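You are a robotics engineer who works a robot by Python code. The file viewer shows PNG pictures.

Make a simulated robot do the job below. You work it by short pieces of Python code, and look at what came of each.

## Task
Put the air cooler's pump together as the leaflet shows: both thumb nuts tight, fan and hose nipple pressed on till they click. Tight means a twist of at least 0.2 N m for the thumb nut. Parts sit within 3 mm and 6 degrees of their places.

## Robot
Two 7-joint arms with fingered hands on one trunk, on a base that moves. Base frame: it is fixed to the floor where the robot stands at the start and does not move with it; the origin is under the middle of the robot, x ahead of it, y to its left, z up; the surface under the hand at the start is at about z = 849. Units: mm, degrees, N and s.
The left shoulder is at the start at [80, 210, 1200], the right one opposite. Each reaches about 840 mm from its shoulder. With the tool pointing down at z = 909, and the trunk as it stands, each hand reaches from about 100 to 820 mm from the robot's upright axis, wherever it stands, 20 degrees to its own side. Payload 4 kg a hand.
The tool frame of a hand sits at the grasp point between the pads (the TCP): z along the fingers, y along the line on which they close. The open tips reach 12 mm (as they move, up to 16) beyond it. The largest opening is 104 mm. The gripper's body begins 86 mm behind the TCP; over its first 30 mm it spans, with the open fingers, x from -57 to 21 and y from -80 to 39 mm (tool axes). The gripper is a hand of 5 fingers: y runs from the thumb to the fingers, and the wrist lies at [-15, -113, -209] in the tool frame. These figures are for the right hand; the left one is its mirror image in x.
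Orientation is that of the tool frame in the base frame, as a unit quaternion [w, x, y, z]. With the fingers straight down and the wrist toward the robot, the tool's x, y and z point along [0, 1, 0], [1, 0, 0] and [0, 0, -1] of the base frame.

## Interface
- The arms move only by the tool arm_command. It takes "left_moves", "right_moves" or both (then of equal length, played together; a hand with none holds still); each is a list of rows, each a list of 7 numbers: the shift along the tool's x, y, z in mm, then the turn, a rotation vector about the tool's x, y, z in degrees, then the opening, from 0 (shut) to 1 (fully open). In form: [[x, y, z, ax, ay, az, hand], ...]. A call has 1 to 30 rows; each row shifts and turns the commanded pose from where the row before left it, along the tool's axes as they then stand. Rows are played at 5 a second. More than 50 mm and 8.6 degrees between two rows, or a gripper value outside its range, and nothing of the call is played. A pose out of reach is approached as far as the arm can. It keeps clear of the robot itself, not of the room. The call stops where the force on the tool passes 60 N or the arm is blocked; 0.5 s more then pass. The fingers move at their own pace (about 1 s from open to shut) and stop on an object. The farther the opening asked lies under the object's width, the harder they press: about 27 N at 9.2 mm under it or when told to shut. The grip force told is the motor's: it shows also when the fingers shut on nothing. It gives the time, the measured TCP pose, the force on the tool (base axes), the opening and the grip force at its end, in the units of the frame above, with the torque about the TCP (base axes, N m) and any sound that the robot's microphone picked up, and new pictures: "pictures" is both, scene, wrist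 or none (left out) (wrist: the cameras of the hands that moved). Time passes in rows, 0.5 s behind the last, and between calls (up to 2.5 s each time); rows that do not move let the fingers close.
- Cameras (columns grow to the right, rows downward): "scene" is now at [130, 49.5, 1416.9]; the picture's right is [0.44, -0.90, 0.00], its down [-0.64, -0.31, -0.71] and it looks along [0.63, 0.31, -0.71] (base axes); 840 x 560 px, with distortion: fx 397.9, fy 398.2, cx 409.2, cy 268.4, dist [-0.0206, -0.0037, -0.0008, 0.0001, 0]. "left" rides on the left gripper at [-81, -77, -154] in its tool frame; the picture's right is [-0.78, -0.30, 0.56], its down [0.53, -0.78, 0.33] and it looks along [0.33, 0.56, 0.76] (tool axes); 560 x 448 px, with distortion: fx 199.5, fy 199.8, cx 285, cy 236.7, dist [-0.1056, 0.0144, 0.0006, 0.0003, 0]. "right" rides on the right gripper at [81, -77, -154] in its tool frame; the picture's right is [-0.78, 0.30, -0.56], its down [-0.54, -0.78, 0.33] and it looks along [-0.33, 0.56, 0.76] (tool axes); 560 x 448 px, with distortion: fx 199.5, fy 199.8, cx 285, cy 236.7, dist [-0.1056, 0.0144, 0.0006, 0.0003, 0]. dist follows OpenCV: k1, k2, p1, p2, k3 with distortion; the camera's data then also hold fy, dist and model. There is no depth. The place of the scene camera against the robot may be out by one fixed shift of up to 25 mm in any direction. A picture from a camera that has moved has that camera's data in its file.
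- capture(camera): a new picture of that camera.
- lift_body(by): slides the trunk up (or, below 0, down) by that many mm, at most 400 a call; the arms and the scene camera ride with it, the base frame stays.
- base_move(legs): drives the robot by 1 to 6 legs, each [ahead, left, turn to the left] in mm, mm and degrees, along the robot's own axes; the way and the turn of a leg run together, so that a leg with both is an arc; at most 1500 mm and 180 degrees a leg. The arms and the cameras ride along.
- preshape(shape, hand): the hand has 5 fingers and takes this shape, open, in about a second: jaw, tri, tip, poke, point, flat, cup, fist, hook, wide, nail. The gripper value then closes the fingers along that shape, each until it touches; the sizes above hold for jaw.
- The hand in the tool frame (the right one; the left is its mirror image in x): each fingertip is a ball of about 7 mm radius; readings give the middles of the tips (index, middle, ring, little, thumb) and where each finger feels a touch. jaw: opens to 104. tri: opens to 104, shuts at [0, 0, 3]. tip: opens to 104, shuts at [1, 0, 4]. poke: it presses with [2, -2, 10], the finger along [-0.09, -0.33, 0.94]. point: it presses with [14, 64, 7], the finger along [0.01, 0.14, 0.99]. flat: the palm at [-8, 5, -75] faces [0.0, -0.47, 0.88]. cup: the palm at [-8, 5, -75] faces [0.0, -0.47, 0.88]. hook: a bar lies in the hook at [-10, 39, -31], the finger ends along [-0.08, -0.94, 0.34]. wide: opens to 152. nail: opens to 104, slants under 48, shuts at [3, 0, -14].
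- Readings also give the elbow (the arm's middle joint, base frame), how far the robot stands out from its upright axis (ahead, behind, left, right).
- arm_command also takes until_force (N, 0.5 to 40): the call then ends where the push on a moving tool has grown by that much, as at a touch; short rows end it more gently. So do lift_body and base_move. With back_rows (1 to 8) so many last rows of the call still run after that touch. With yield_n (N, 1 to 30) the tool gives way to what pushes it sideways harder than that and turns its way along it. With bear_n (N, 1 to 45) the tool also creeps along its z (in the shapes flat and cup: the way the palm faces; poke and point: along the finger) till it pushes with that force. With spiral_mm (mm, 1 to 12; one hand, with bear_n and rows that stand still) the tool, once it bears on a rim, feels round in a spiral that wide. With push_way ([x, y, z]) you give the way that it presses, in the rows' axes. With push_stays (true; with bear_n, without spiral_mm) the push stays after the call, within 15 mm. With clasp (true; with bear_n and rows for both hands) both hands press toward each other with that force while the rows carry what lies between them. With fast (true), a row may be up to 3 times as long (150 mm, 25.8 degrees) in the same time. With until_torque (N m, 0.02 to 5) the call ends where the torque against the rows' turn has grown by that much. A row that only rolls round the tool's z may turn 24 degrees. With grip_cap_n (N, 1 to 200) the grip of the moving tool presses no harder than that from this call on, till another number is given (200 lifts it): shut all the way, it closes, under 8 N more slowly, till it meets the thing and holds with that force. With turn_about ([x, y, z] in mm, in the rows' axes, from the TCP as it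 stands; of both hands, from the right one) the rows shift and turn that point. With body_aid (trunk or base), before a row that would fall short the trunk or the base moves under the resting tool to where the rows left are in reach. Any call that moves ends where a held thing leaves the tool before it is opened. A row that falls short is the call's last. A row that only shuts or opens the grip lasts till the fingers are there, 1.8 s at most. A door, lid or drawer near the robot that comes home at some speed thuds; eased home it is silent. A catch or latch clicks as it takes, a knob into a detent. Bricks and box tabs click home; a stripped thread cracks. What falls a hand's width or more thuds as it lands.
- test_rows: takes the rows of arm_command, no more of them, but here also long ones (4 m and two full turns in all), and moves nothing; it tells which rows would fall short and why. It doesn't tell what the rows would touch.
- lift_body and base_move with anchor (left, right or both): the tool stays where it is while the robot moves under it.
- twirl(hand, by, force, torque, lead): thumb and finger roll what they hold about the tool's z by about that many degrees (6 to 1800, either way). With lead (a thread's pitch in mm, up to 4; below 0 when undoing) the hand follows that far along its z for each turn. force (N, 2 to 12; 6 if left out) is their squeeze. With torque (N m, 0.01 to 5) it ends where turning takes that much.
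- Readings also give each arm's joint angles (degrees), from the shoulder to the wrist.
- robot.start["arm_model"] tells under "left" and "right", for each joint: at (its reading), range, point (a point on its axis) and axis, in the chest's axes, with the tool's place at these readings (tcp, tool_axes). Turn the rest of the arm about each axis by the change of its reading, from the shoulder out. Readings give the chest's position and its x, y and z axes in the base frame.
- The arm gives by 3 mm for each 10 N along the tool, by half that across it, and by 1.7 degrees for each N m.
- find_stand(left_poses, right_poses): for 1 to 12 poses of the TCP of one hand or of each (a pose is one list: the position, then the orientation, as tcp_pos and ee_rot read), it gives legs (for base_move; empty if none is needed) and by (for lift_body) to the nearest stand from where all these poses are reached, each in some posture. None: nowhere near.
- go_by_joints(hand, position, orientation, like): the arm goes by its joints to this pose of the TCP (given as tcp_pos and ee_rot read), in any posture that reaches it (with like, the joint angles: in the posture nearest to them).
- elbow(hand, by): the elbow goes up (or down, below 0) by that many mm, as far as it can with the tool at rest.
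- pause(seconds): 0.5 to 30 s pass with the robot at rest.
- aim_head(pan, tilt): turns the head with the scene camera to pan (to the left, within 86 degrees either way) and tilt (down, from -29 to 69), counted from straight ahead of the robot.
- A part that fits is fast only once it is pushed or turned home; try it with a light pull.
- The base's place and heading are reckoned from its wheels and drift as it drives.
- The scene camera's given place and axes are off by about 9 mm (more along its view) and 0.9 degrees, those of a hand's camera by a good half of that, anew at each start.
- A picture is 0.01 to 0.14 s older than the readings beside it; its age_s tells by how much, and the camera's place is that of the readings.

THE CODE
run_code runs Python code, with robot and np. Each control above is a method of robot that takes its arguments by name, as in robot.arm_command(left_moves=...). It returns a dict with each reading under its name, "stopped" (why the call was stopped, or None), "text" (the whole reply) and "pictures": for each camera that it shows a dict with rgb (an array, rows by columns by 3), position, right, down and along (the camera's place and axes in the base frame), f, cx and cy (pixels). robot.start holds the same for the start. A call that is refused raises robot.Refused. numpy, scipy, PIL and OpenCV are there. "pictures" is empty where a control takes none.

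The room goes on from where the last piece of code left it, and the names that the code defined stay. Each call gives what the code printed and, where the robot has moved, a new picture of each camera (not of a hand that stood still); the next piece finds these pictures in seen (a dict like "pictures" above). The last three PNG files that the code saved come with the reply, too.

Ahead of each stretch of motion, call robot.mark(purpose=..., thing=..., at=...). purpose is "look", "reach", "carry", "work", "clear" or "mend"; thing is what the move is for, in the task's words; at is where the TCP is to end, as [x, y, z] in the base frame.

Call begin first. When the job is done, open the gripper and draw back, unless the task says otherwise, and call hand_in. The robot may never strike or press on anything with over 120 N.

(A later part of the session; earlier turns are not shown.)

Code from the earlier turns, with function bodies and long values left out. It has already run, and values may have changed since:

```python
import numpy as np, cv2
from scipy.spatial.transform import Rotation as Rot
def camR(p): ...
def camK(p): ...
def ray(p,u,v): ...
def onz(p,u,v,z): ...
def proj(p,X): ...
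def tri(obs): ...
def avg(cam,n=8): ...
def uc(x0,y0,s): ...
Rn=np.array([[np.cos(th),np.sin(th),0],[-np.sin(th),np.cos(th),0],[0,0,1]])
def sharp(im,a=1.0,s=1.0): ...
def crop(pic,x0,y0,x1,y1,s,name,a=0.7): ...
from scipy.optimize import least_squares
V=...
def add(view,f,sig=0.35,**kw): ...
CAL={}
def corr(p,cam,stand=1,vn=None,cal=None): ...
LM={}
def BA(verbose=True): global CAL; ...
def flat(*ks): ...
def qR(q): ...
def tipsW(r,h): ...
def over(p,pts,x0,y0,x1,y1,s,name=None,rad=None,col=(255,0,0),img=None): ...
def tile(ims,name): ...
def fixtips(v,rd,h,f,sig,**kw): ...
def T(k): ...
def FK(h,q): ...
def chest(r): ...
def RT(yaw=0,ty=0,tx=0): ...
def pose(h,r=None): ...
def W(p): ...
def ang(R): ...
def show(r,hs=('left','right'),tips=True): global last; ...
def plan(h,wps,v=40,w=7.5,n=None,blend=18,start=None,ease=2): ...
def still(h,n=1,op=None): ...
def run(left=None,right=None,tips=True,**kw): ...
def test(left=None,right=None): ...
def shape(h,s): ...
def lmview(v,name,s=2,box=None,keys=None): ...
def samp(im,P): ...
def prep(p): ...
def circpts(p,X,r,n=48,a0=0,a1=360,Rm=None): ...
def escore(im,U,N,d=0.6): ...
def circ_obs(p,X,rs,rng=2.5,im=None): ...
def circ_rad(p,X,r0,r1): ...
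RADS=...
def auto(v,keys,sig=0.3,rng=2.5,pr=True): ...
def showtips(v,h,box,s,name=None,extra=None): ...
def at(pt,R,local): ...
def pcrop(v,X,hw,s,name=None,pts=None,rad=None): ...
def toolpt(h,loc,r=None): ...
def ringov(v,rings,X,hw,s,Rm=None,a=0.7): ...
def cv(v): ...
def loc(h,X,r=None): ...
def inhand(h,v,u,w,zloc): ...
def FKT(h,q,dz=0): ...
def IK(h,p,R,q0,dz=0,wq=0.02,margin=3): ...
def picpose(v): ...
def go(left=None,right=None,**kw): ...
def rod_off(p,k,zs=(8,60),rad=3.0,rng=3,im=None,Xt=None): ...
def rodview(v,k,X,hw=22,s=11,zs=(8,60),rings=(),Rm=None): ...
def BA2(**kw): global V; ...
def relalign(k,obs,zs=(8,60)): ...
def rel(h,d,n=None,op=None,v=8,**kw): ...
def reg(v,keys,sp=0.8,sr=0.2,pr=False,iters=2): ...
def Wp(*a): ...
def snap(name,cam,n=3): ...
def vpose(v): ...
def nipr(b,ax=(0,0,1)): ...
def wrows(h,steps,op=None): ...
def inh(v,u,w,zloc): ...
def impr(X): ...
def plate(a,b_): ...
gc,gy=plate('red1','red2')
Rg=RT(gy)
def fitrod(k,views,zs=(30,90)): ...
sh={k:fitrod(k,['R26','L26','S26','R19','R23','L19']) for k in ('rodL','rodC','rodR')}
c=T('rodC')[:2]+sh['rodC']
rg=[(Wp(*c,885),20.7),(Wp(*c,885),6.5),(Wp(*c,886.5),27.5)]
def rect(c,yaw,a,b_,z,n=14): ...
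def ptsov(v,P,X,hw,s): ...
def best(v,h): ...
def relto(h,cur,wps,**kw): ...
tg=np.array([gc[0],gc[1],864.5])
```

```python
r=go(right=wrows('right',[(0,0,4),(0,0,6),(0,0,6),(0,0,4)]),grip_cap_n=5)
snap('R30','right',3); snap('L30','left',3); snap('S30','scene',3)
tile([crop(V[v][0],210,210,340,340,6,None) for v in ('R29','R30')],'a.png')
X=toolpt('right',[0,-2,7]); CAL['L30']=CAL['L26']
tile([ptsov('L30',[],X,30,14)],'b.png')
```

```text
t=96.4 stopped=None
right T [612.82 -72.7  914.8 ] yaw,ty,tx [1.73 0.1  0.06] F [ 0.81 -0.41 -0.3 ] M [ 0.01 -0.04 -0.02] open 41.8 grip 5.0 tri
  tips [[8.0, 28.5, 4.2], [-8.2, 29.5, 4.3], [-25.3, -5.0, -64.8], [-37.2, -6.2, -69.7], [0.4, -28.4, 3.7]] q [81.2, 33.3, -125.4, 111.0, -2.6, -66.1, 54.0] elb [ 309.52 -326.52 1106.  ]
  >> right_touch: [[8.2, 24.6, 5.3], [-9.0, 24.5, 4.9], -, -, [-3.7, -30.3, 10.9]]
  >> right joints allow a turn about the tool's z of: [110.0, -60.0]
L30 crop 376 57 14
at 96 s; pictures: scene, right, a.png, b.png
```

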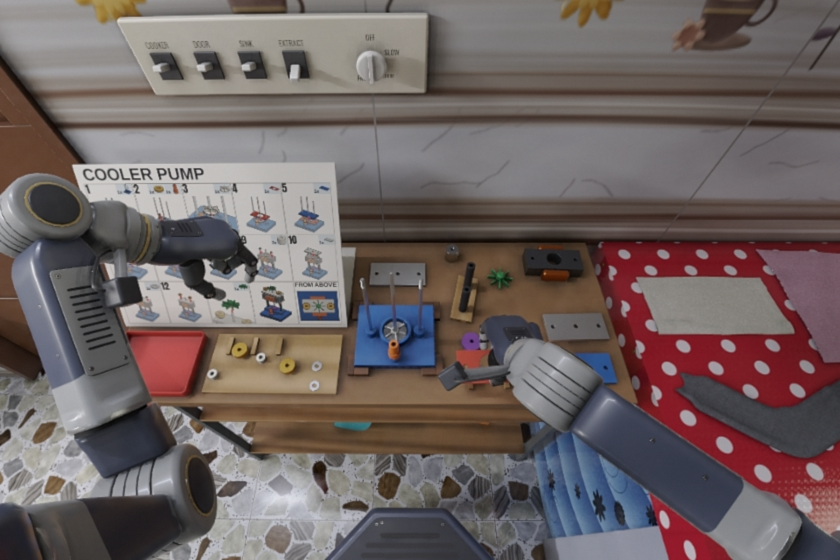

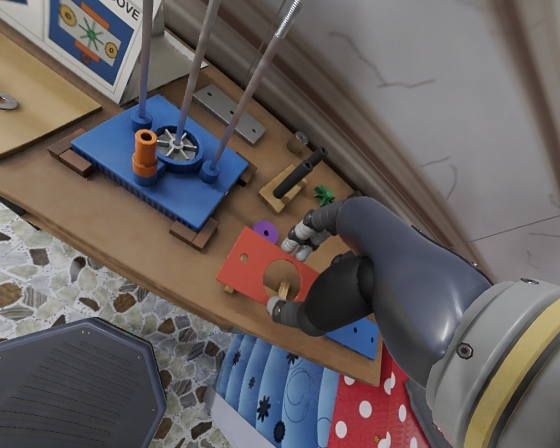

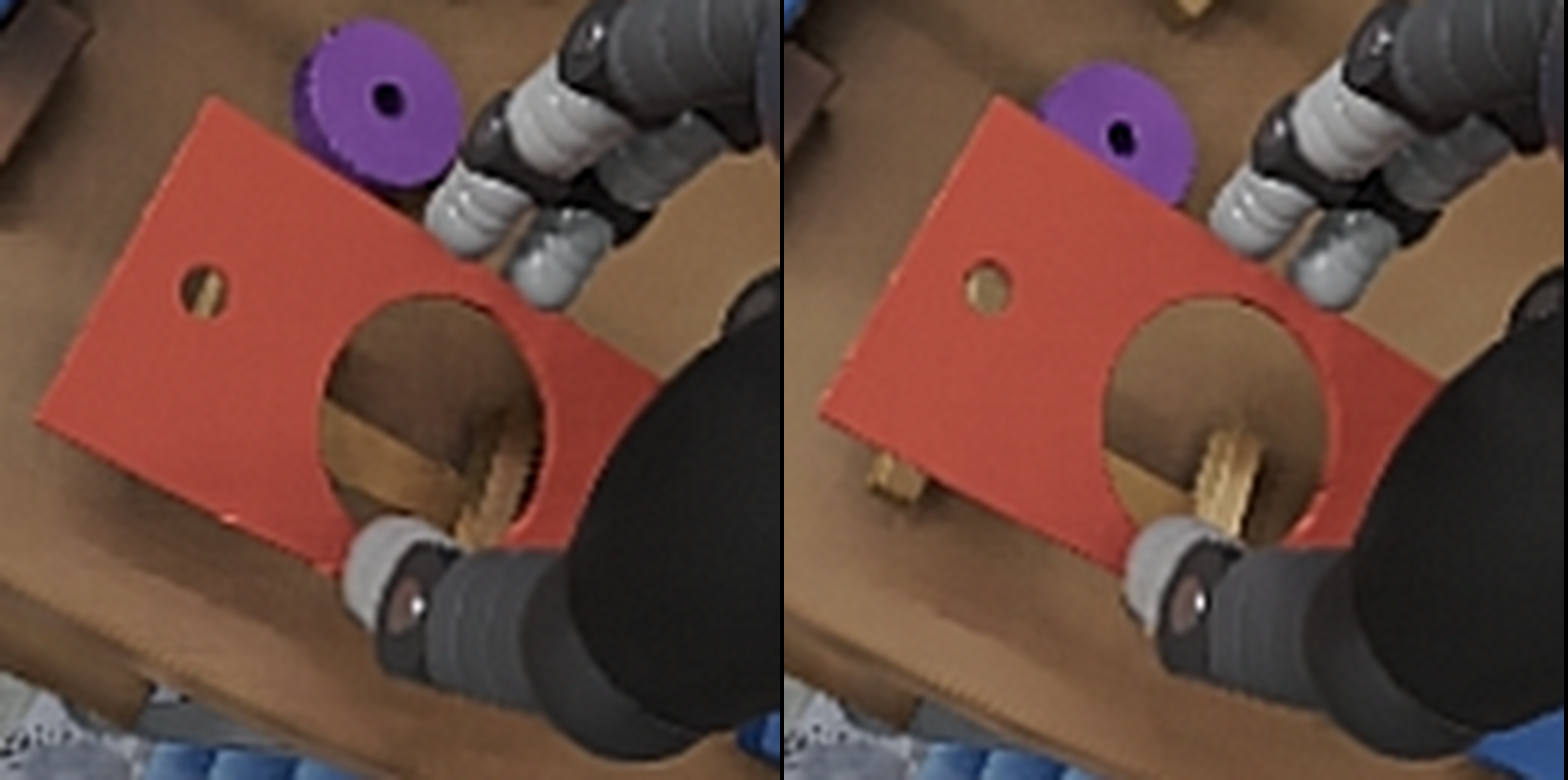

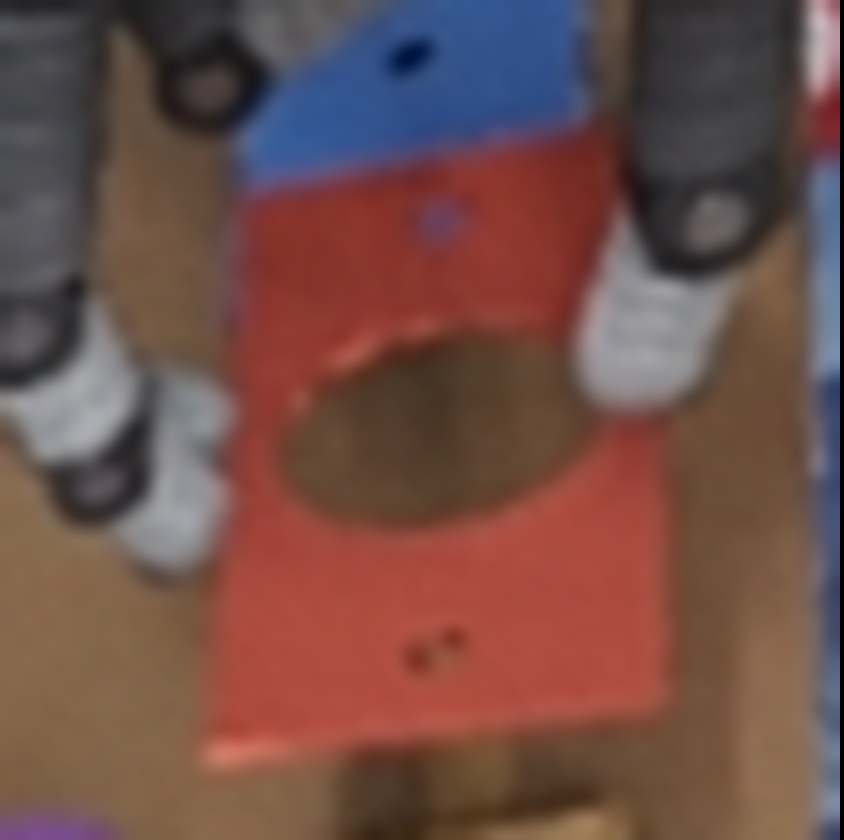

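```python
def plate_model(a,b_,th,holes,cam,thin):
    """points/tangents in part frame (x=n width, y=t length, z up, top at 0); cam in part frame"""
    P=[];Tn=[]
    for nx,ny in ((1,0),(-1,0),(0,1),(0,-1)):
        s=np.linspace(-.92,.92,22 if nx else 12); facing=(cam[0]*nx-b_ if nx else cam[1]*ny-a)>0; z=-th if facing else 0
        P+=[(nx*b_,u*a,z) if nx else (u*b_,ny*a,z) for u in s]; Tn+=[(0,1,0) if nx else (1,0,0)]*len(s)
    for y,r_ in holes:
        for an in np.linspace(0,2*np.pi,14 if r_<6 else 36,endpoint=False):
            e=np.array([np.cos(an),np.sin(an)]); far=e@(cam[:2]-[0,y])<0
            P.append((r_*e[0],y+r_*e[1],-th if (far and thin) else 0)); Tn.append((-e[1],e[0],0))
    return np.array(P,float),np.array(Tn,float)
def fitplate(views,c,R,dims,masks=None,rngs=(3,2,1.2,1),prior=(3,3,3,3,3,3),pr=True):
    c0=np.array(c,float);R0p=R.copy(); x=np.zeros(6); ims={v:prep(cv(v)) for v in views}; ps={v:cv(v) for v in views}
    def ps_(x): return c0+x[:3],Rot.from_rotvec(np.radians(x[3:])).as_matrix()@R0p
    for rng in rngs:
        c,R=ps_(x); data=[]
        for v in views:
            p=ps[v]; P,Tn=plate_model(*dims[:4],R.T@(Rn@p['position']-c),dims[4])
            U=proj(p,(c+P@R.T)@Rn); t_=proj(p,(c+(P+.05*Tn)@R.T)@Rn)-U; t_/=np.linalg.norm(t_,axis=1)[:,None]; N=np.c_[t_[:,1],-t_[:,0]]
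            g=np.arange(-rng,rng+.01,.1); Q=U[None]+g[:,None,None]*N[None]
            G=np.linalg.norm(samp(ims[v],(Q+.6*N+.5)*4-.5)-samp(ims[v],(Q-.6*N+.5)*4-.5),axis=-1); i=G.argmax(0)
            ok=(G.max(0)>12)&(i>0)&(i<len(g)-1)
            if masks and v in masks: ok&=masks[v](P)
            data.append((p,P[ok],(U+g[i][:,None]*N)[ok],N[ok]))
        def f(x):
            c,R=ps_(x); return np.concatenate([((proj(p,(c+P@R.T)@Rn)-U)*N).sum(1)/.3 for p,P,U,N in data]+[x/np.array(prior)])
        s=least_squares(f,x,loss='cauchy'); x=s.x
    c,R=ps_(x)
    if pr: print('fit c',c,'rot(n,t,z)',Rot.from_matrix(R).as_rotvec(degrees=True),'npts',[len(d[1]) for d in data],'med %.2f'%np.median(np.abs(s.fun)*.3))
    return c,R
def platepts(v,c,R,dims):
    P,_=plate_model(*dims[:4],R.T@(Rn@cv(v)['position']-c),dims[4]); return (c+P@R.T)@Rn
GD=(56,26.5,2,[(43,3.7),(-43,3.7),(0,21.3)],True)
pv,Rv=vpose('R30')
c=pv+Rv@np.array([0.5,-2.5,6.5]); R=Rot.from_euler('z',gy,degrees=True).as_matrix()@Rot.from_euler('y',-7,degrees=True).as_matrix()
mk={'R30':lambda P:(P[:,1]>-12)&~((P[:,0]<-15)&(P[:,1]<14))&~((P[:,0]>24)&(P[:,1]<16))}
c,R=fitplate(['R30'],c,R,GD,mk)
c2,R2_=fitplate(['R30','L30'],c,R,GD,mk)
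print('in hand',Rv.T@(c-pv),Rv.T@(c2-pv))
tile([ptsov('R30',platepts('R30',c,R,GD),Wp(*c),66,6),ptsov('L30',platepts('L30',c,R,GD),Wp(*c),30,13)],'a.png')
```

```text
fit c [610.94 -74.   908.18] rot(n,t,z) [ 1.24 -5.3   1.52] npts [57] med 0.15
fit c [610.61 -74.44 907.69] rot(n,t,z) [-1.17 -7.18  0.14] npts [54, 107] med 0.27
in hand [-0.52 -2.66  5.47] [-0.95 -3.01  5.95]
R30 crop 217 214 6
L30 crop 376 56 13
at 96 s; pictures: a.png
```

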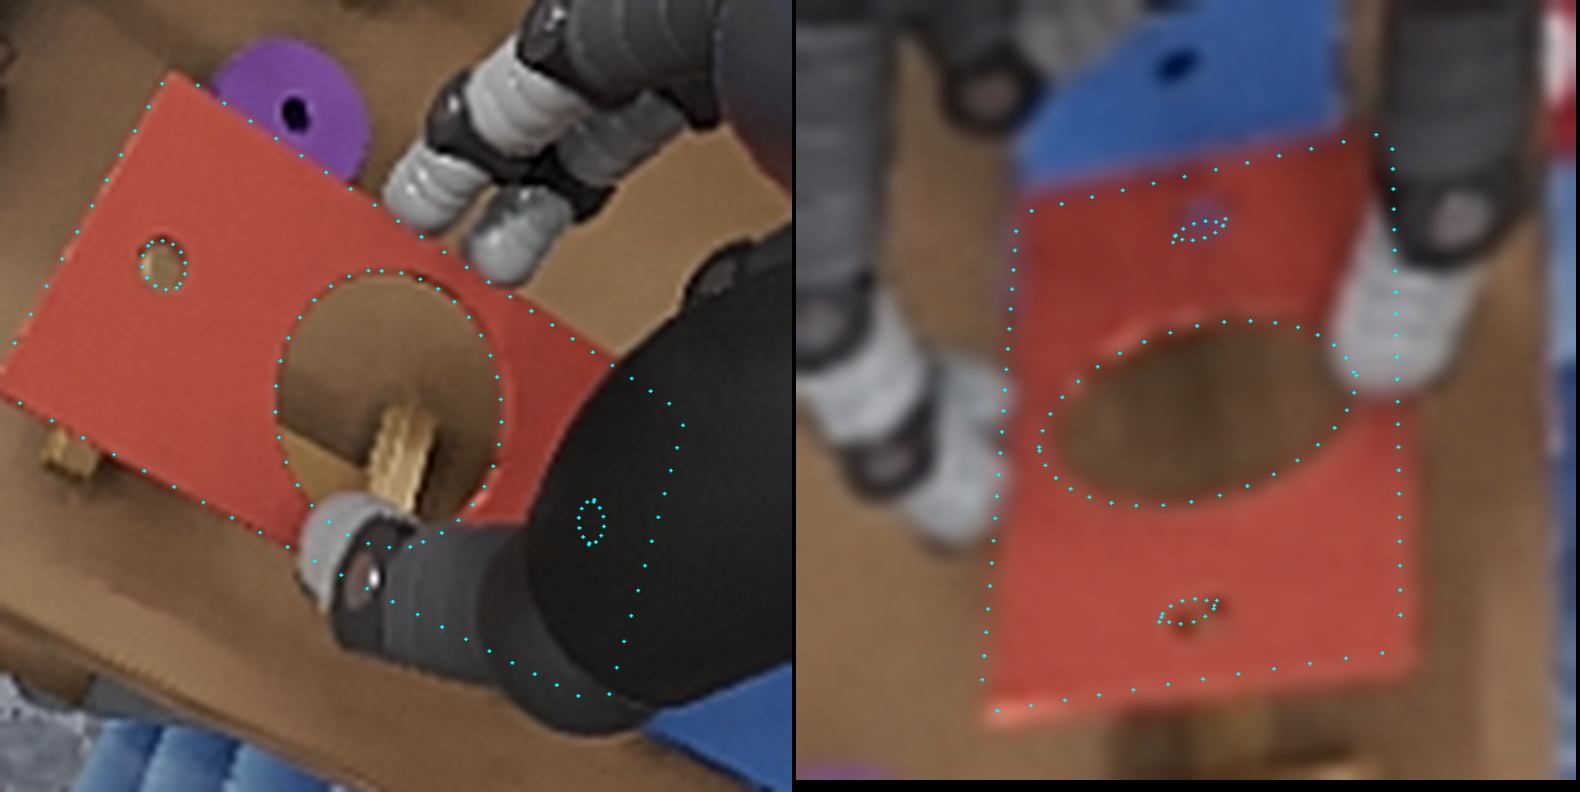

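```python
Rp=Rot.from_rotvec(np.radians([0,-6.5,1.3])).as_matrix(); cl=np.array([-0.7,-2.8,5.7]); Rl=Rv.T@Rp
rc=(T('rodL')+T('rodR'))/2; ry=0.05
Rt_=Rot.from_euler('z',ry,degrees=True).as_matrix()@Rl.T; print(ang(Rt_))
tg=at([rc[0],rc[1],1043.5+12],Rt_,cl)
rows=plan('right',[((618,-66,990),None,None),((655,-20,1084),Rt_,None),(tg+[0,-10,30],Rt_,None),(tg+[0,0,17],Rt_,None),(tg,Rt_,None)],v=26,blend=14)
robot.mark(purpose="carry",thing="gasket onto the studs",at=W(tg))
r=go(right=rows); print(pose('right')[0]-tg)
snap('R31','right',3); snap('L31','left',3); snap('S31','scene',3)
KL=['purple','w1','w2','nut2','sp2','nut1','sp1','tube1','bl1','bl2']
reg('L31',KL); reg('R31',['w1','w2','nut2','sp2','nut1','sp1','h1','bl1','bl2']); reg('S31',['w1','w2','nut2','sp2','nut1','sp1','g1','g2','bl1','bl2','bl3'])
pv,Rv=vpose('R31'); c=pv+Rv@cl; R=Rv@Rl; print(c-rc)
tile([ptsov('R31',platepts('R31',c,R,GD),Wp(*c),72,6),ptsov('L31',platepts('L31',c,R,GD),Wp(*c),48,9)],'a.png')
```

```text
[0.62 0.23 6.36]
t=99.9 stopped=None
right T [ 688.51   88.2  1059.3 ] yaw,ty,tx [0.61 0.01 6.27] F [-0.64 -0.29 -0.1 ] M [ 0.    0.   -0.02] open 42.1 grip 5.4 tri
  tips [[8.0, 28.5, 4.2], [-8.2, 29.5, 4.3], [-25.0, -5.9, -62.0], [-36.3, -7.5, -66.8], [0.5, -27.9, 2.6]] q [5.0, 49.3, -62.3, 94.8, 18.0, -100.6, 60.6] elb [ 515.75 -188.48 1148.8 ]
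  >> right_touch: [[8.0, 24.4, 5.0], [-9.1, 23.4, 5.2], -, -, [-3.9, -29.5, 11.2]]
  >> right joints allow a turn about the tool's z of: [130.0, -170.0]
[-0.25  1.09 -1.56]
L31 reg [-1.91  0.45 -0.11  0.02  0.09  0.04] med 0.22 [('w1', 0.9), ('w2', 1.2), ('tube1', 4.0)]
R31 reg [-1.22  0.58  1.24 -0.02  0.12  0.08] med 0.19 [('h1', 0.9)]
S31 reg [ 0.06 -0.17  0.05  0.    0.07 -0.01] med 0.34 [('g1', 1.2), ('g2', 1.5), ('bl3', 2.2)]
[-2.93  2.45 12.03]
R31 crop 210 209 6
L31 crop 274 41 9
at 100 s; pictures: scene, right, a.png
```

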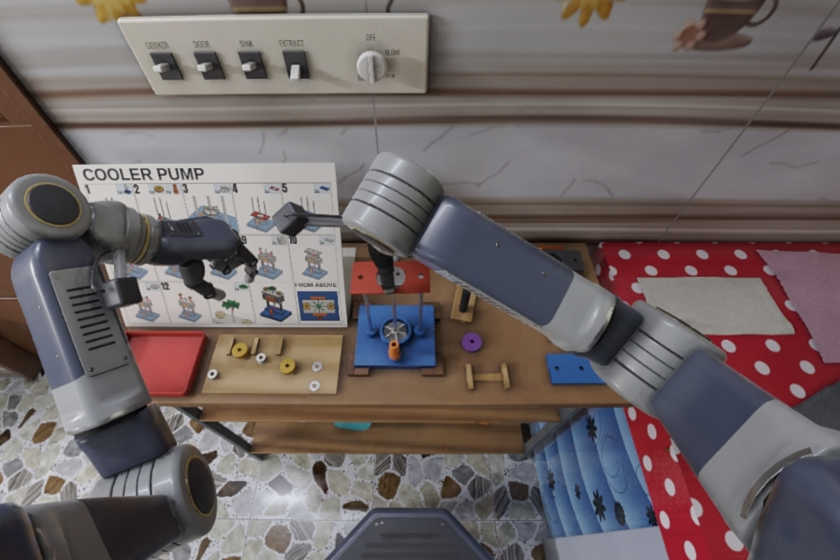

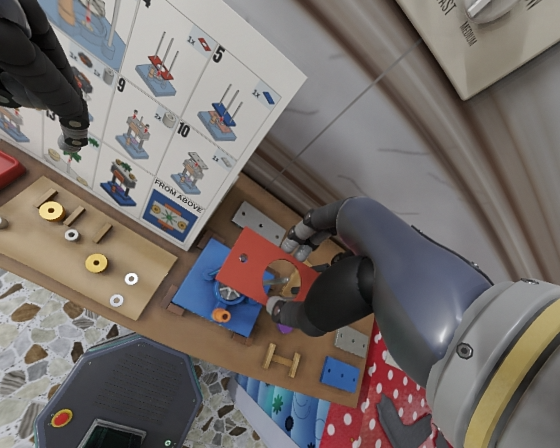

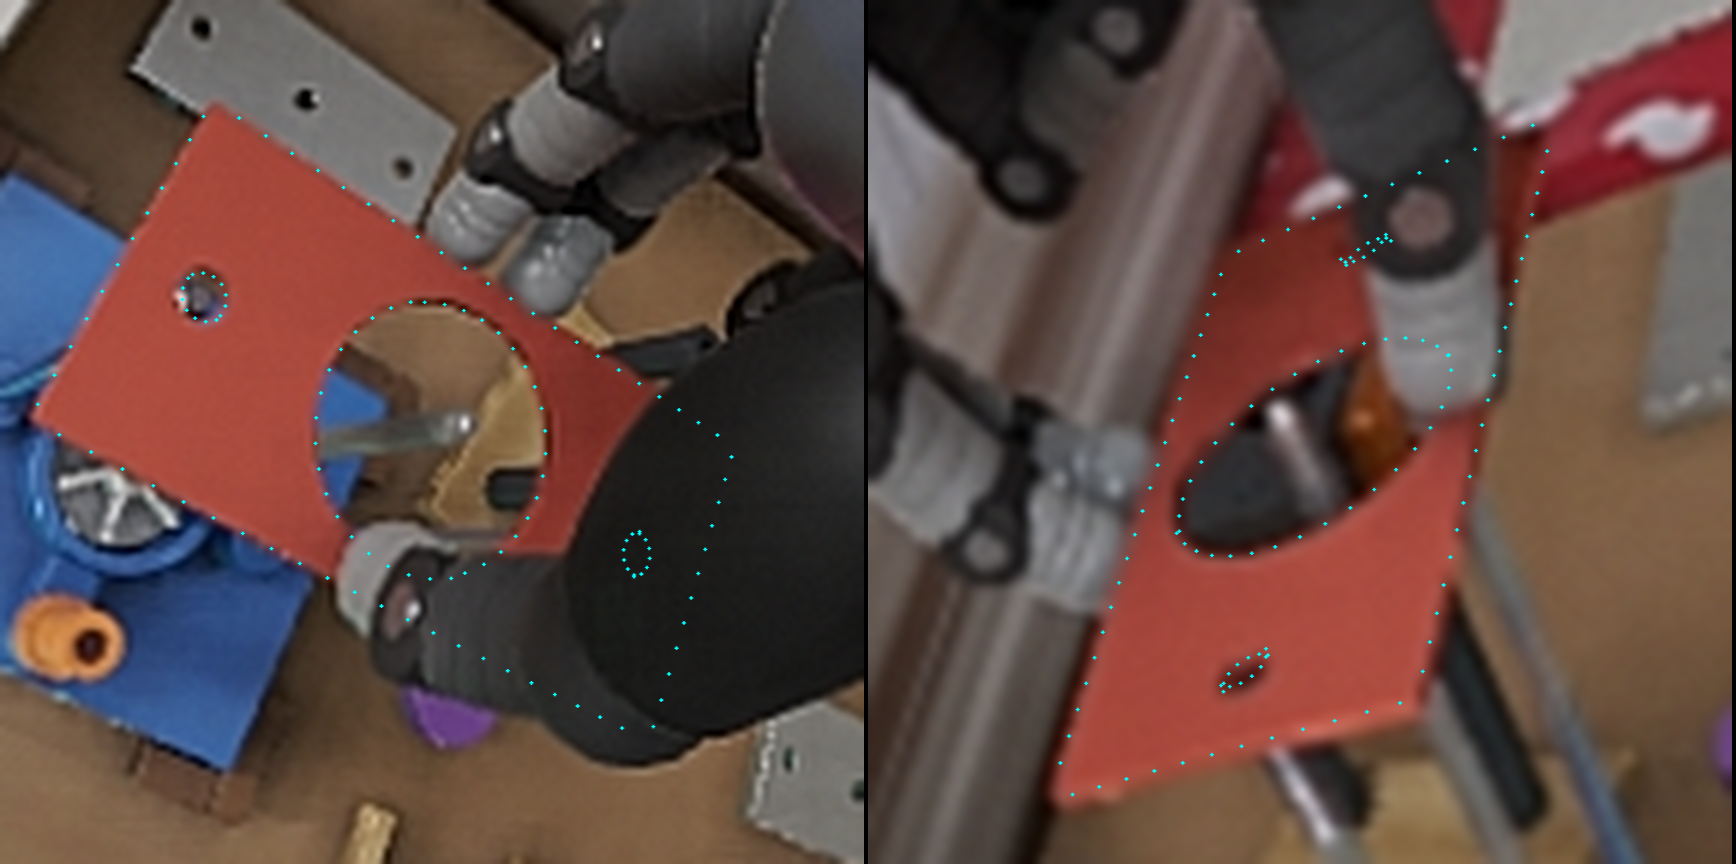

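```python
def reg2(v,keys,rods=(),sp=1.0,sr=0.2,rs=0.12,pr=True):
    p,cam,st=V[v]; CAL.pop(v,None)
    for it in range(3):
        q=cv(v); im=prep(q); ob=[circ_obs(q,LM[k],RADS[k],2.5 if it==0 else 1.2,im) for k in keys]; U=np.array([o[0] for o in ob]); Xs=np.array([LM[k] for k in keys])
        RO=[]
        if it>0:
          for k,zs in rods:
            off,_,sc=rod_off(q,k,zs,im=im,rng=2.2); X0=LM[k]-[0,0,np.mean(zs)]; u0=proj(q,X0)[0]; t_=proj(q,X0+[0,0,1])[0]-u0; RO.append((X0,u0+off,np.array([t_[1],-t_[0]])/np.linalg.norm(t_)))
        def f(e):
            cal=dict(CAL); cal[v]=e; q=corr(p,cam,st,v,cal)
            return np.r_[[(proj(q,X0)[0]-u)@N/rs for X0,u,N in RO],((proj(q,Xs)-U)/0.3).ravel(),e[:3]/sp,e[3:]/sr]
        s=least_squares(f,CAL.get(v,np.zeros(6)),loss='soft_l1'); CAL[v]=s.x
    e=np.linalg.norm(proj(cv(v),Xs)-U,axis=1)
    if pr: print(v,'reg',s.x,'med %.2f'%np.median(e),[(k,round(float(a),1)) for k,a in zip(keys,e) if a>0.7],'rods',s.fun[:len(RO)]*rs)
KB=['w1','w2','nut2','sp2','nut1','sp1']
reg2('L31',KB+['purple','bl1','bl2'],[('rodL',(30,80)),('rodC',(70,120)),('rodR',(70,120))])
reg2('R31',KB+['h1','h2','bl1','bl2'],[('rodC',(6,30))])
reg2('S31',KB+['purple','bl1'],[('rodL',(30,80)),('rodC',(45,100)),('rodR',(30,80))])
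mk={'R31':mk['R30'],'L31':lambda P:~((P[:,0]<2)&(P[:,1]<-2)),'S31':lambda P:(np.abs(P[:,1])>23)&(P[:,0]<24)|(np.abs(P[:,1])>40)}
for vs in (['R31'],['R31','L31'],['R31','L31','S31']):
    c1,R1_=fitplate(vs,c,R,GD,mk); print(vs,c1-rc,'holes',c1+R1_@[0,43,0]-T('rodL'),c1+R1_@[0,-43,0]-T('rodR'))
def rodpts(ks,z0=-70,z1=14): return np.vstack([LM[k]+np.outer(np.arange(z0,z1,3.5),[0,0,1]) for k in ks])
RP=rodpts(['rodL','rodC','rodR'])
tile([ptsov('S31',np.vstack([platepts('S31',c1,R1_,GD),RP]),Wp(*c1),44,9),ptsov('L31',np.vstack([platepts('L31',c1,R1_,GD),RP]),Wp(*c1),48,8)],'a.png')
tile([ptsov('R31',np.vstack([platepts('R31',c1,R1_,GD),RP]),Wp(*c1)+Wp(0,20,0),44,10)],'b.png')
```

```text
L31 reg [-1.63  0.55 -0.37  0.01  0.13  0.03] med 0.22 [('w1', 0.9), ('w2', 1.2)] rods [-0.05  0.    0.05]
R31 reg [-1.42  0.13  1.47  0.03  0.08  0.06] med 0.27 [('h1', 0.7)] rods [-0.]
S31 reg [ 0.33 -1.8   0.66  0.07  0.06  0.08] med 0.21 [] rods [-0.25 -0.2   0.1 ]
fit c [ 681.74   88.99 1056.55] rot(n,t,z) [ 0.36  0.37 -0.08] npts [56] med 0.17
['R31'] [-3.61  2.59 13.14] holes [-3.49  2.59 13.44] [-3.72  2.59 12.84]
fit c [ 682.8    88.49 1055.84] rot(n,t,z) [-3.31 -1.43 -0.44] npts [47, 79] med 0.20
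['R31', 'L31'] [-2.55  2.09 12.43] holes [-2.14  2.02  9.98] [-2.96  2.16 14.87]
fit c [ 682.72   88.24 1055.32] rot(n,t,z) [-2.77 -1.77 -0.71] npts [48, 79, 66] med 0.20
['R31', 'L31', 'S31'] [-2.63  1.84 11.91] holes [-2.01  1.78  9.88] [-3.25  1.89 13.95]
S31 crop 345 232 9
L31 crop 274 40 8
R31 crop 221 226 10
at 100 s; pictures: a.png, b.png
```

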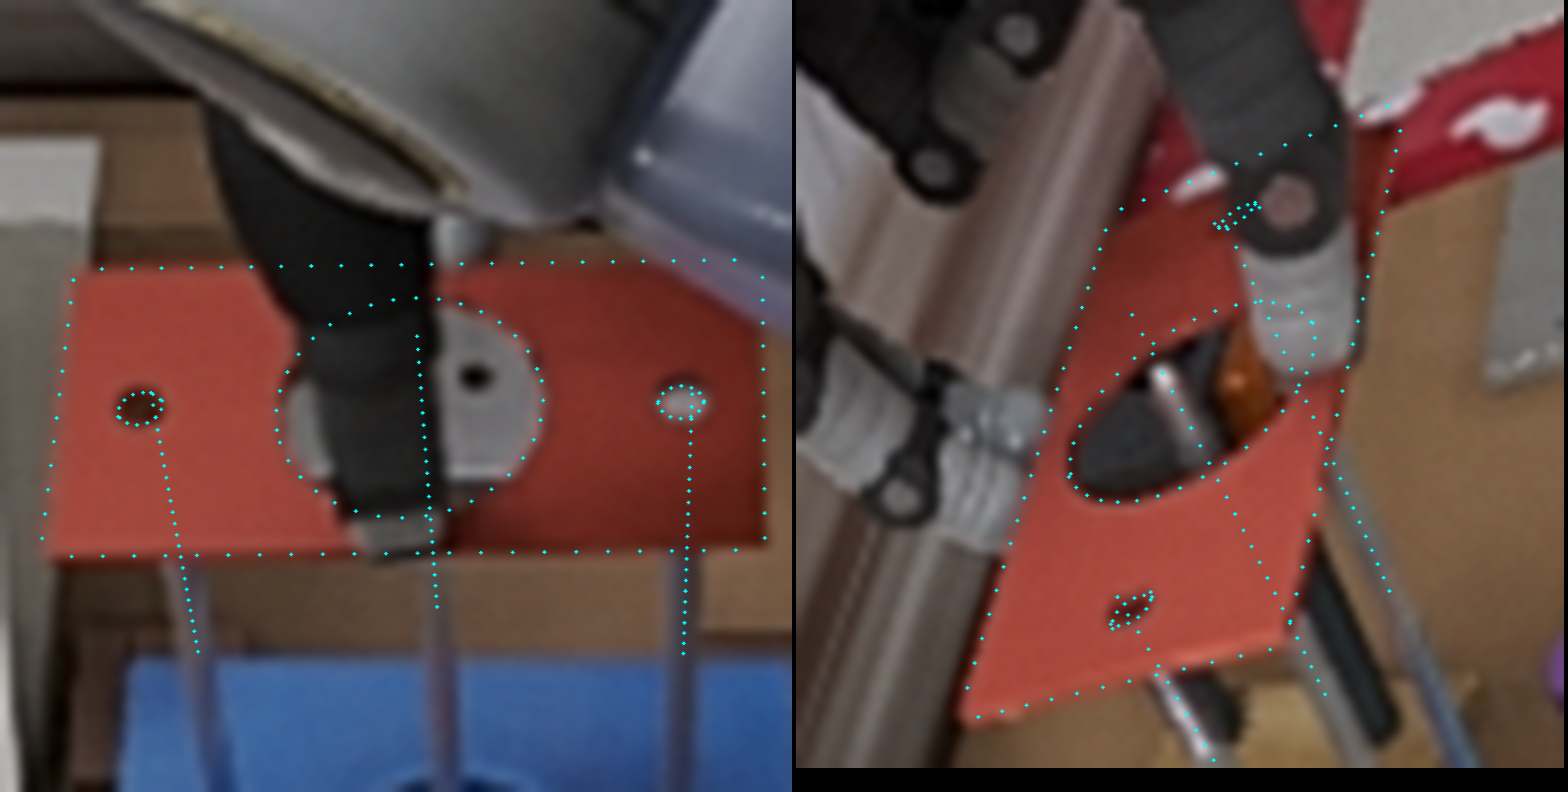

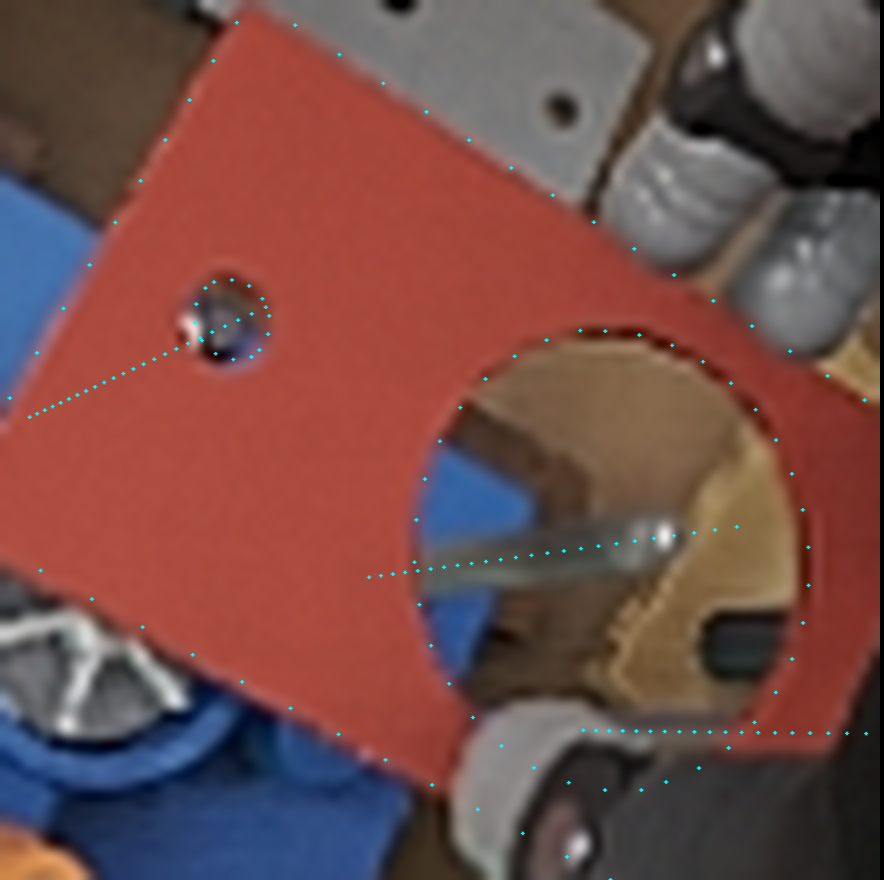

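```python
robot.mark(purpose="carry",thing="gasket onto the studs",at=W(pose('right')[0]+[2.3,-1.9,-60]))
r=go(right=wrows('right',[(1.4,-1.2,-2),(0.9,-0.7,-3),(0,0,-1.5)]))
snap('R32','right',2); snap('L32','left',2); snap('S32','scene',2)
reg2('L32',KB+['purple','bl1','bl2'],[('rodL',(30,80)),('rodC',(70,120)),('rodR',(70,120))])
reg2('R32',KB+['h1','h2','bl1','bl2'],[('rodC',(6,30))])
reg2('S32',KB+['purple','bl1'],[('rodL',(30,80)),('rodC',(45,100)),('rodR',(30,80))])
c=np.array([rc[0],rc[1],1049.0]); R=np.eye(3)
mk.update(R32=mk['R31'],L32=mk['L31'],S32=mk['S31'])
for pri in ((3,3,3,3,3,3),(3,3,3,.3,1,1)):
    c1,R1_=fitplate(['R32','L32','S32'],c,R,GD,mk,prior=pri); print(c1-rc,'holes',c1+R1_@[0,43,0]-T('rodL'),c1+R1_@[0,-43,0]-T('rodR'))
RP=rodpts(['rodL','rodC','rodR'],z1=8)
tile([ptsov('S32',RP,Wp(*c1),44,9),ptsov('L32',RP,Wp(*c1),48,8)],'a.png')
tile([ptsov('R32',RP,Wp(*c1)+Wp(0,20,0),44,10)],'b.png')
```

```text
t=101.0 stopped=None
right T [ 689.54   85.25 1054.  ] yaw,ty,tx [0.52 0.   6.26] F [-0.26 -0.12 -0.5 ] M [ 0.01 -0.    0.01] open 40.8 grip 1.8 tri
  tips [[8.8, 29.4, 4.4], [-8.2, 28.3, 4.2], [-24.9, -5.7, -61.6], [-36.8, -5.7, -66.9], [1.6, -29.4, 3.3]] q [5.7, 48.6, -62.6, 94.3, 17.6, -99.4, 60.1] elb [ 516.92 -188.49 1148.  ]
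  >> right_touch: [[8.7, 23.3, 5.8], [-7.9, 23.3, 5.7], -, -, [-3.7, -29.9, 10.5]]
  >> right joints allow a turn about the tool's z of: [30.0, -170.0]
L32 reg [-1.31  0.49 -0.23  0.02  0.17  0.05] med 0.24 [] rods [-0. -0.  0.]
R32 reg [-1.01  1.87  0.9  -0.05  0.17 -0.  ] med 0.40 [('nut1', 0.8), ('sp1', 2.3), ('h1', 0.7)] rods [0.02]
S32 reg [ 0.05 -1.03  0.7   0.02  0.03  0.06] med 0.18 [] rods [-0.3   0.15 -0.1 ]
fit c [ 685.33   85.86 1049.3 ] rot(n,t,z) [-3.01 -2.   -0.38] npts [56, 82, 63] med 0.22
[-0.02 -0.54  5.89] holes [ 0.35 -0.6   3.67] [-0.39 -0.48  8.11]
fit c [ 685.34   85.85 1049.29] rot(n,t,z) [-3.01 -1.99 -0.37] npts [56, 82, 63] med 0.23
[-0.01 -0.55  5.88] holes [ 0.36 -0.61  3.67] [-0.37 -0.49  8.1 ]
S32 crop 348 233 9
L32 crop 274 44 8
R32 crop 221 227 10
at 101 s; pictures: scene, right, a.png, b.png
```

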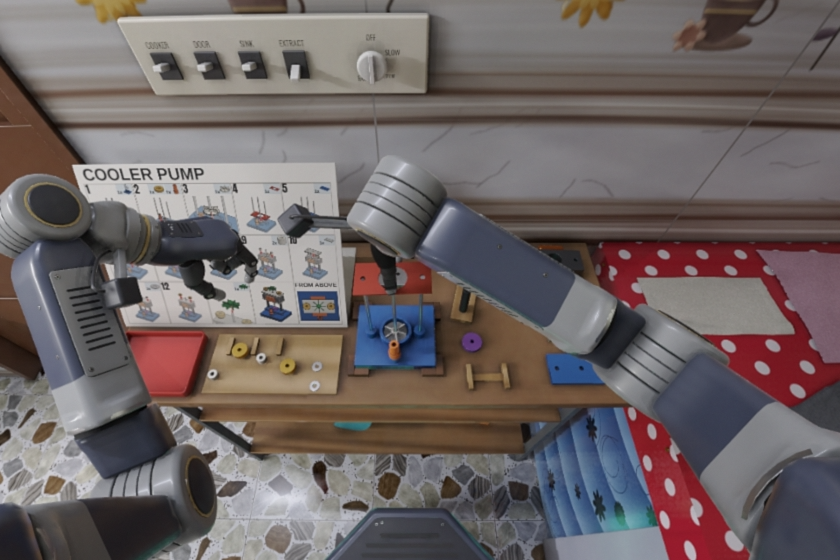

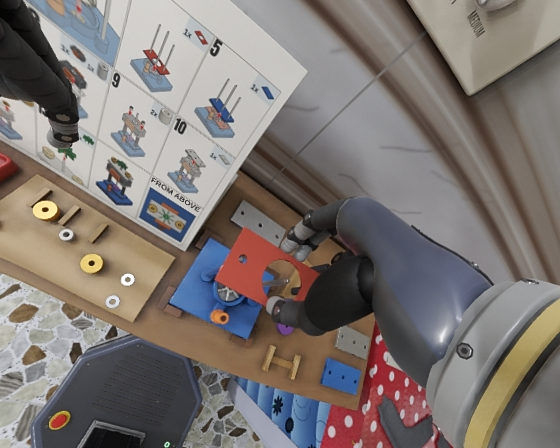

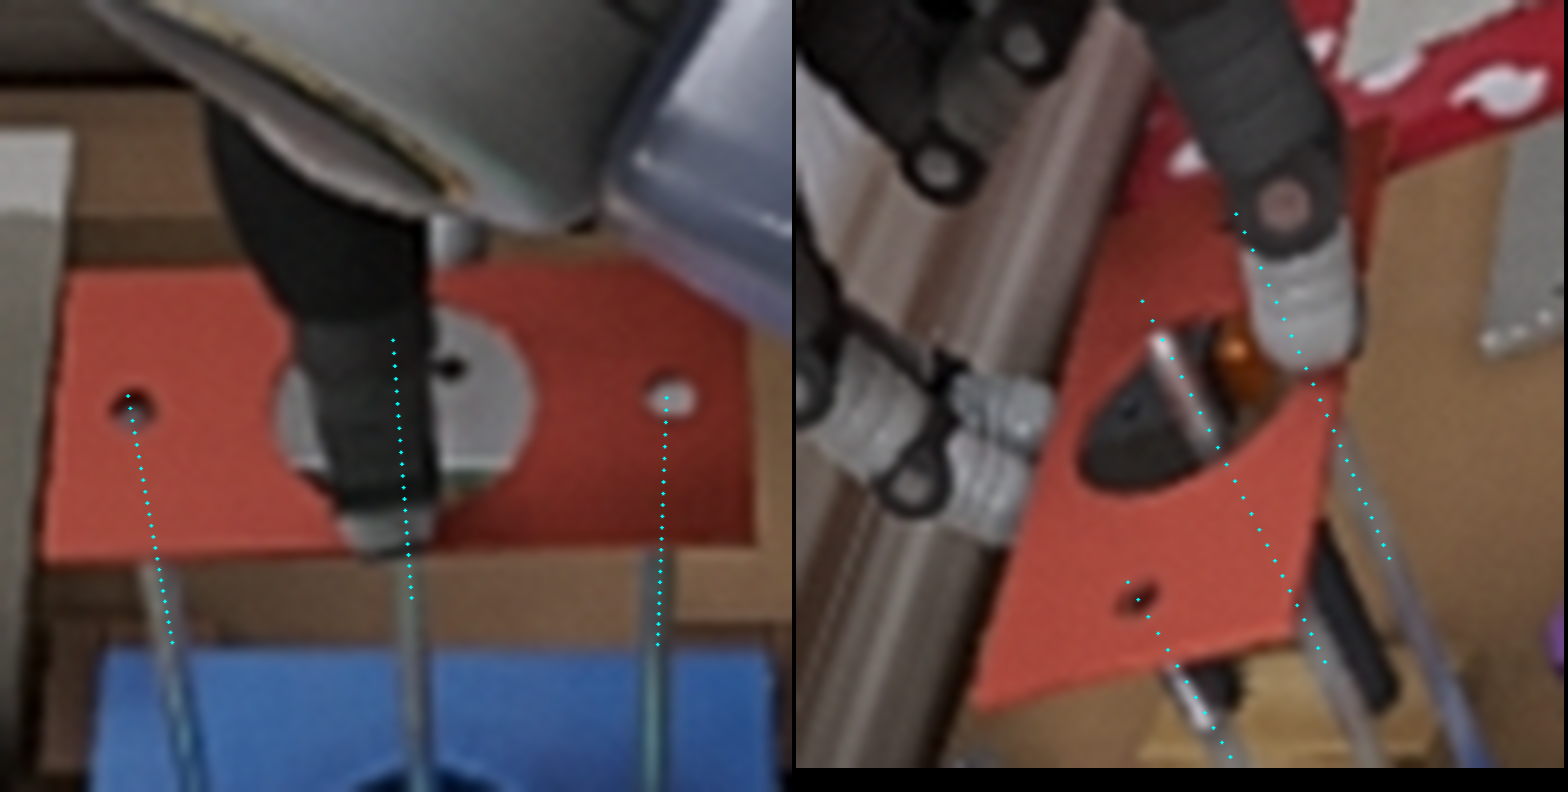

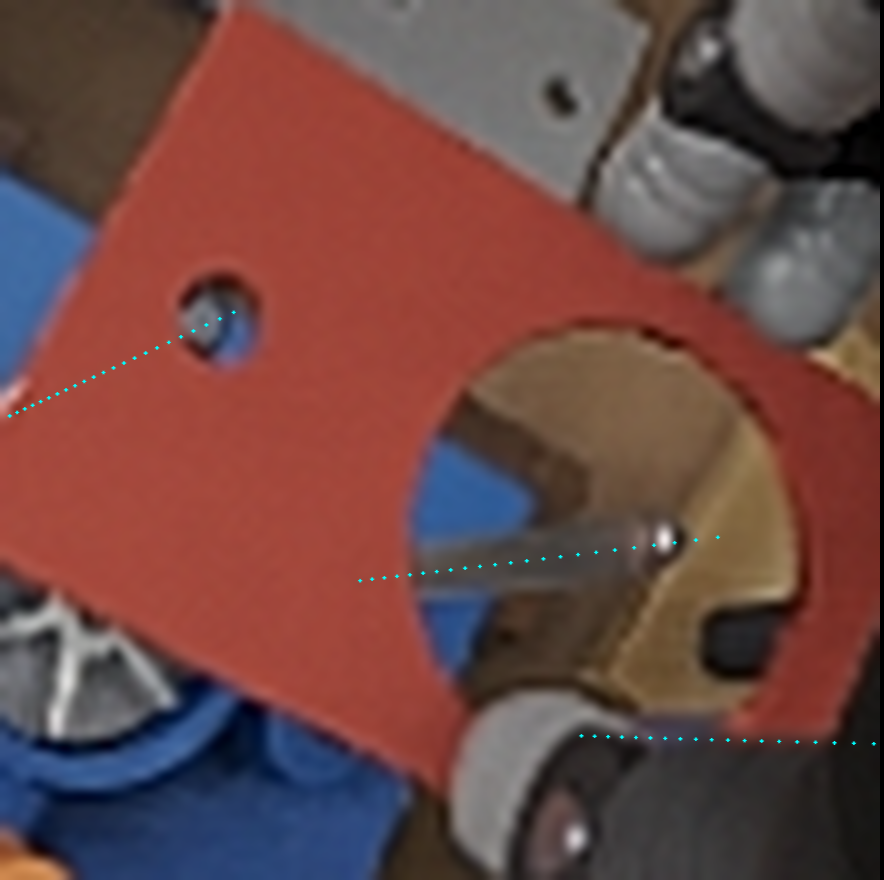

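```python
r=go(right=wrows('right',[(0,0.4,-1.5)]+[(0,0,-2.5)]*5+[(0,0,-5)]*8+[(0,0,-3)],op=34),until_force=3.5)
snap('R33','right',2); snap('L33','left',2); snap('S33','scene',2)
X3=toolpt('right',cl)
tile([ptsov('S33',[],X3,44,9),ptsov('L33',[],X3,48,8)],'a.png')
```

```text
t=104.5 stopped=None
right T [690.48  84.9  995.6 ] yaw,ty,tx [0.52 0.03 6.42] F [-0.54 -0.01 -0.8 ] M [ 0.02 -0.02 -0.03] open 42.2 grip 4.9 tri
  tips [[7.6, 27.7, 4.0], [-9.5, 28.2, 4.5], [-24.4, -4.6, -64.1], [-36.5, -6.8, -69.4], [-0.3, -29.3, 1.9]] q [7.7, 41.9, -66.5, 90.4, 12.1, -91.0, 60.2] elb [ 488.04 -194.68 1119.  ]
  >> right_touch: [[8.0, 22.2, 4.4], [-8.9, 23.1, 4.1], -, -, [-5.1, -31.5, 10.8]]
  >> right joints allow a turn about the tool's z of: [50.0, -170.0]
S33 crop 350 253 9
L33 crop 291 77 8
at 104 s; pictures: scene, right, a.png
```

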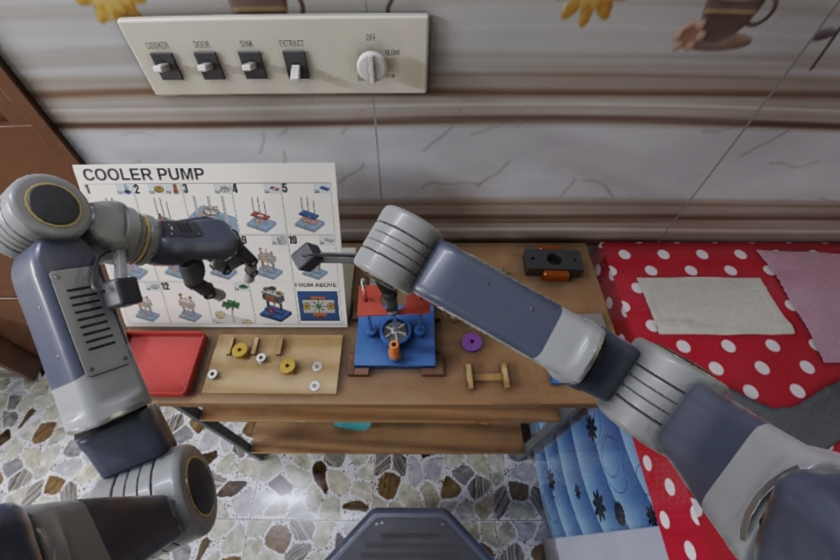

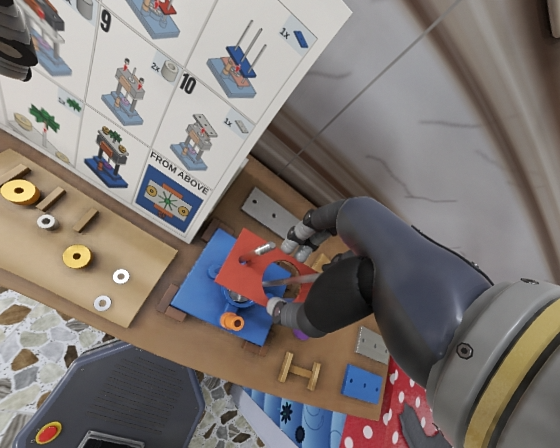

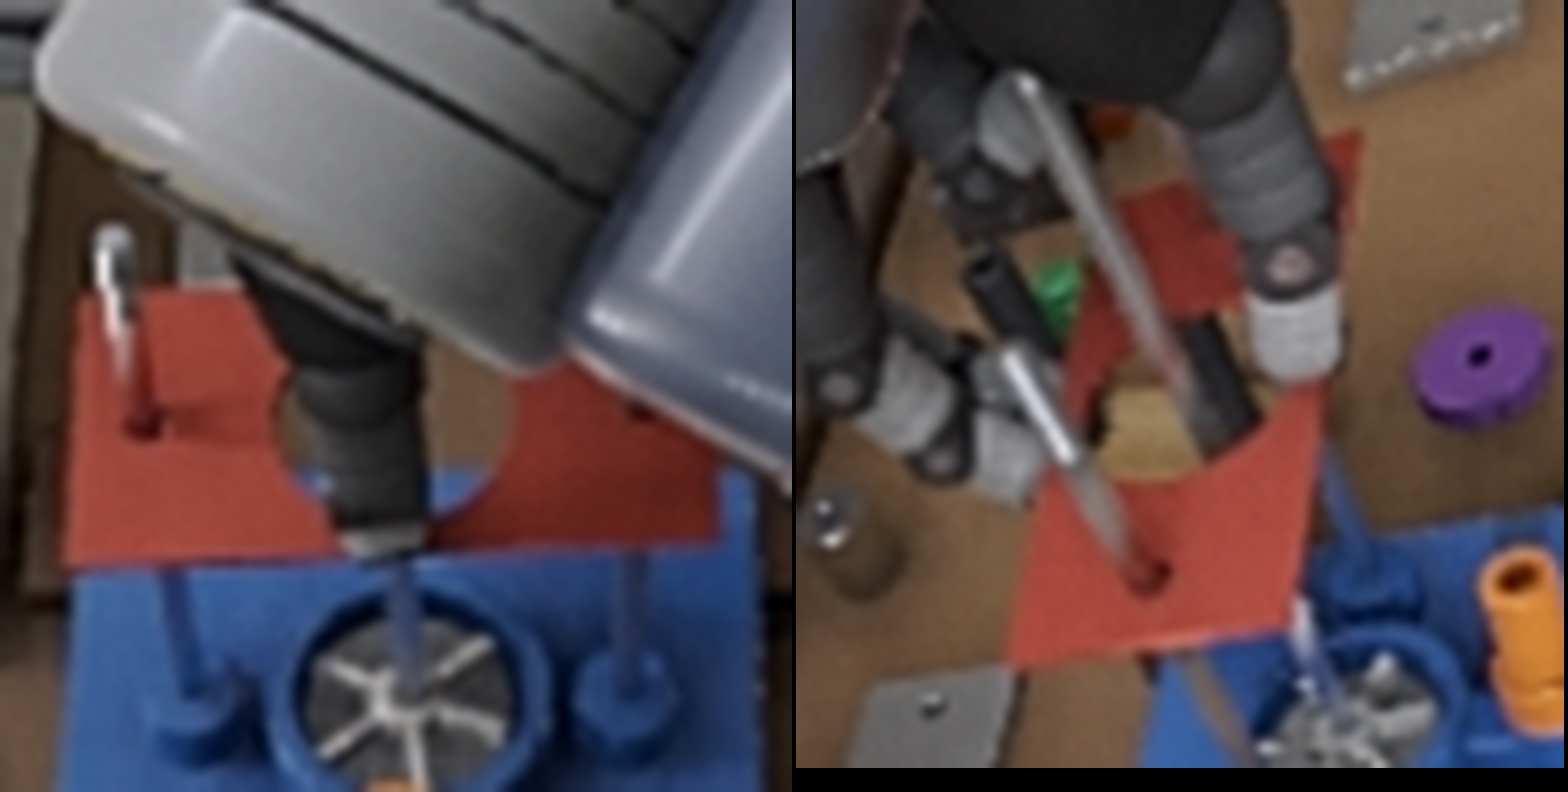

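```python
bc,by=plate('bl1','bl3'); g1c,g1y=plate('g1','g3'); hc,hy=plate('h1','h3'); print(bc,by,g1c,g1y,hc,hy)
tile([ptsov('R19',np.vstack([rect(bc,by,56,26.5,bc[2]),rect(bc,by,56,26.5,850.5),rect(g1c,g1y,56,26.5,g1c[2]),rect(g1c,g1y,56,26.5,850.5)]),Wp(660,-215,858),80,6)],'a.png')
tile([ptsov('L16',[],Wp(660,-235,858),36,10),ptsov('R20',[],Wp(*hc),40,9)],'b.png')
tile([ptsov('L16',np.vstack([rect(bc,by,56,26.5,bc[2]),rect(bc,by,56,26.5,850.5),rect(g1c,g1y,56,26.5,g1c[2]),rect(g1c,g1y,56,26.5,850.5)]),Wp(660,-235,858),36,10),ptsov('R20',np.vstack([rect(hc,hy,56,26.5,hc[2]),rect(hc,hy,56,26.5,850.5)]),Wp(*hc),40,9)],'c.png')
```

```text
[ 626.14 -237.57  859.46] 0.40683936327343606 [ 707.04 -246.96  859.47] 1.557958777925452 [824.72  86.64 859.42] 0.015566411493908456
R19 crop 173 288 6
L16 crop 235 101 10
R20 crop 312 112 9
L16 crop 235 101 10
R20 crop 312 112 9
at 104 s; pictures: a.png, b.png, c.png
```

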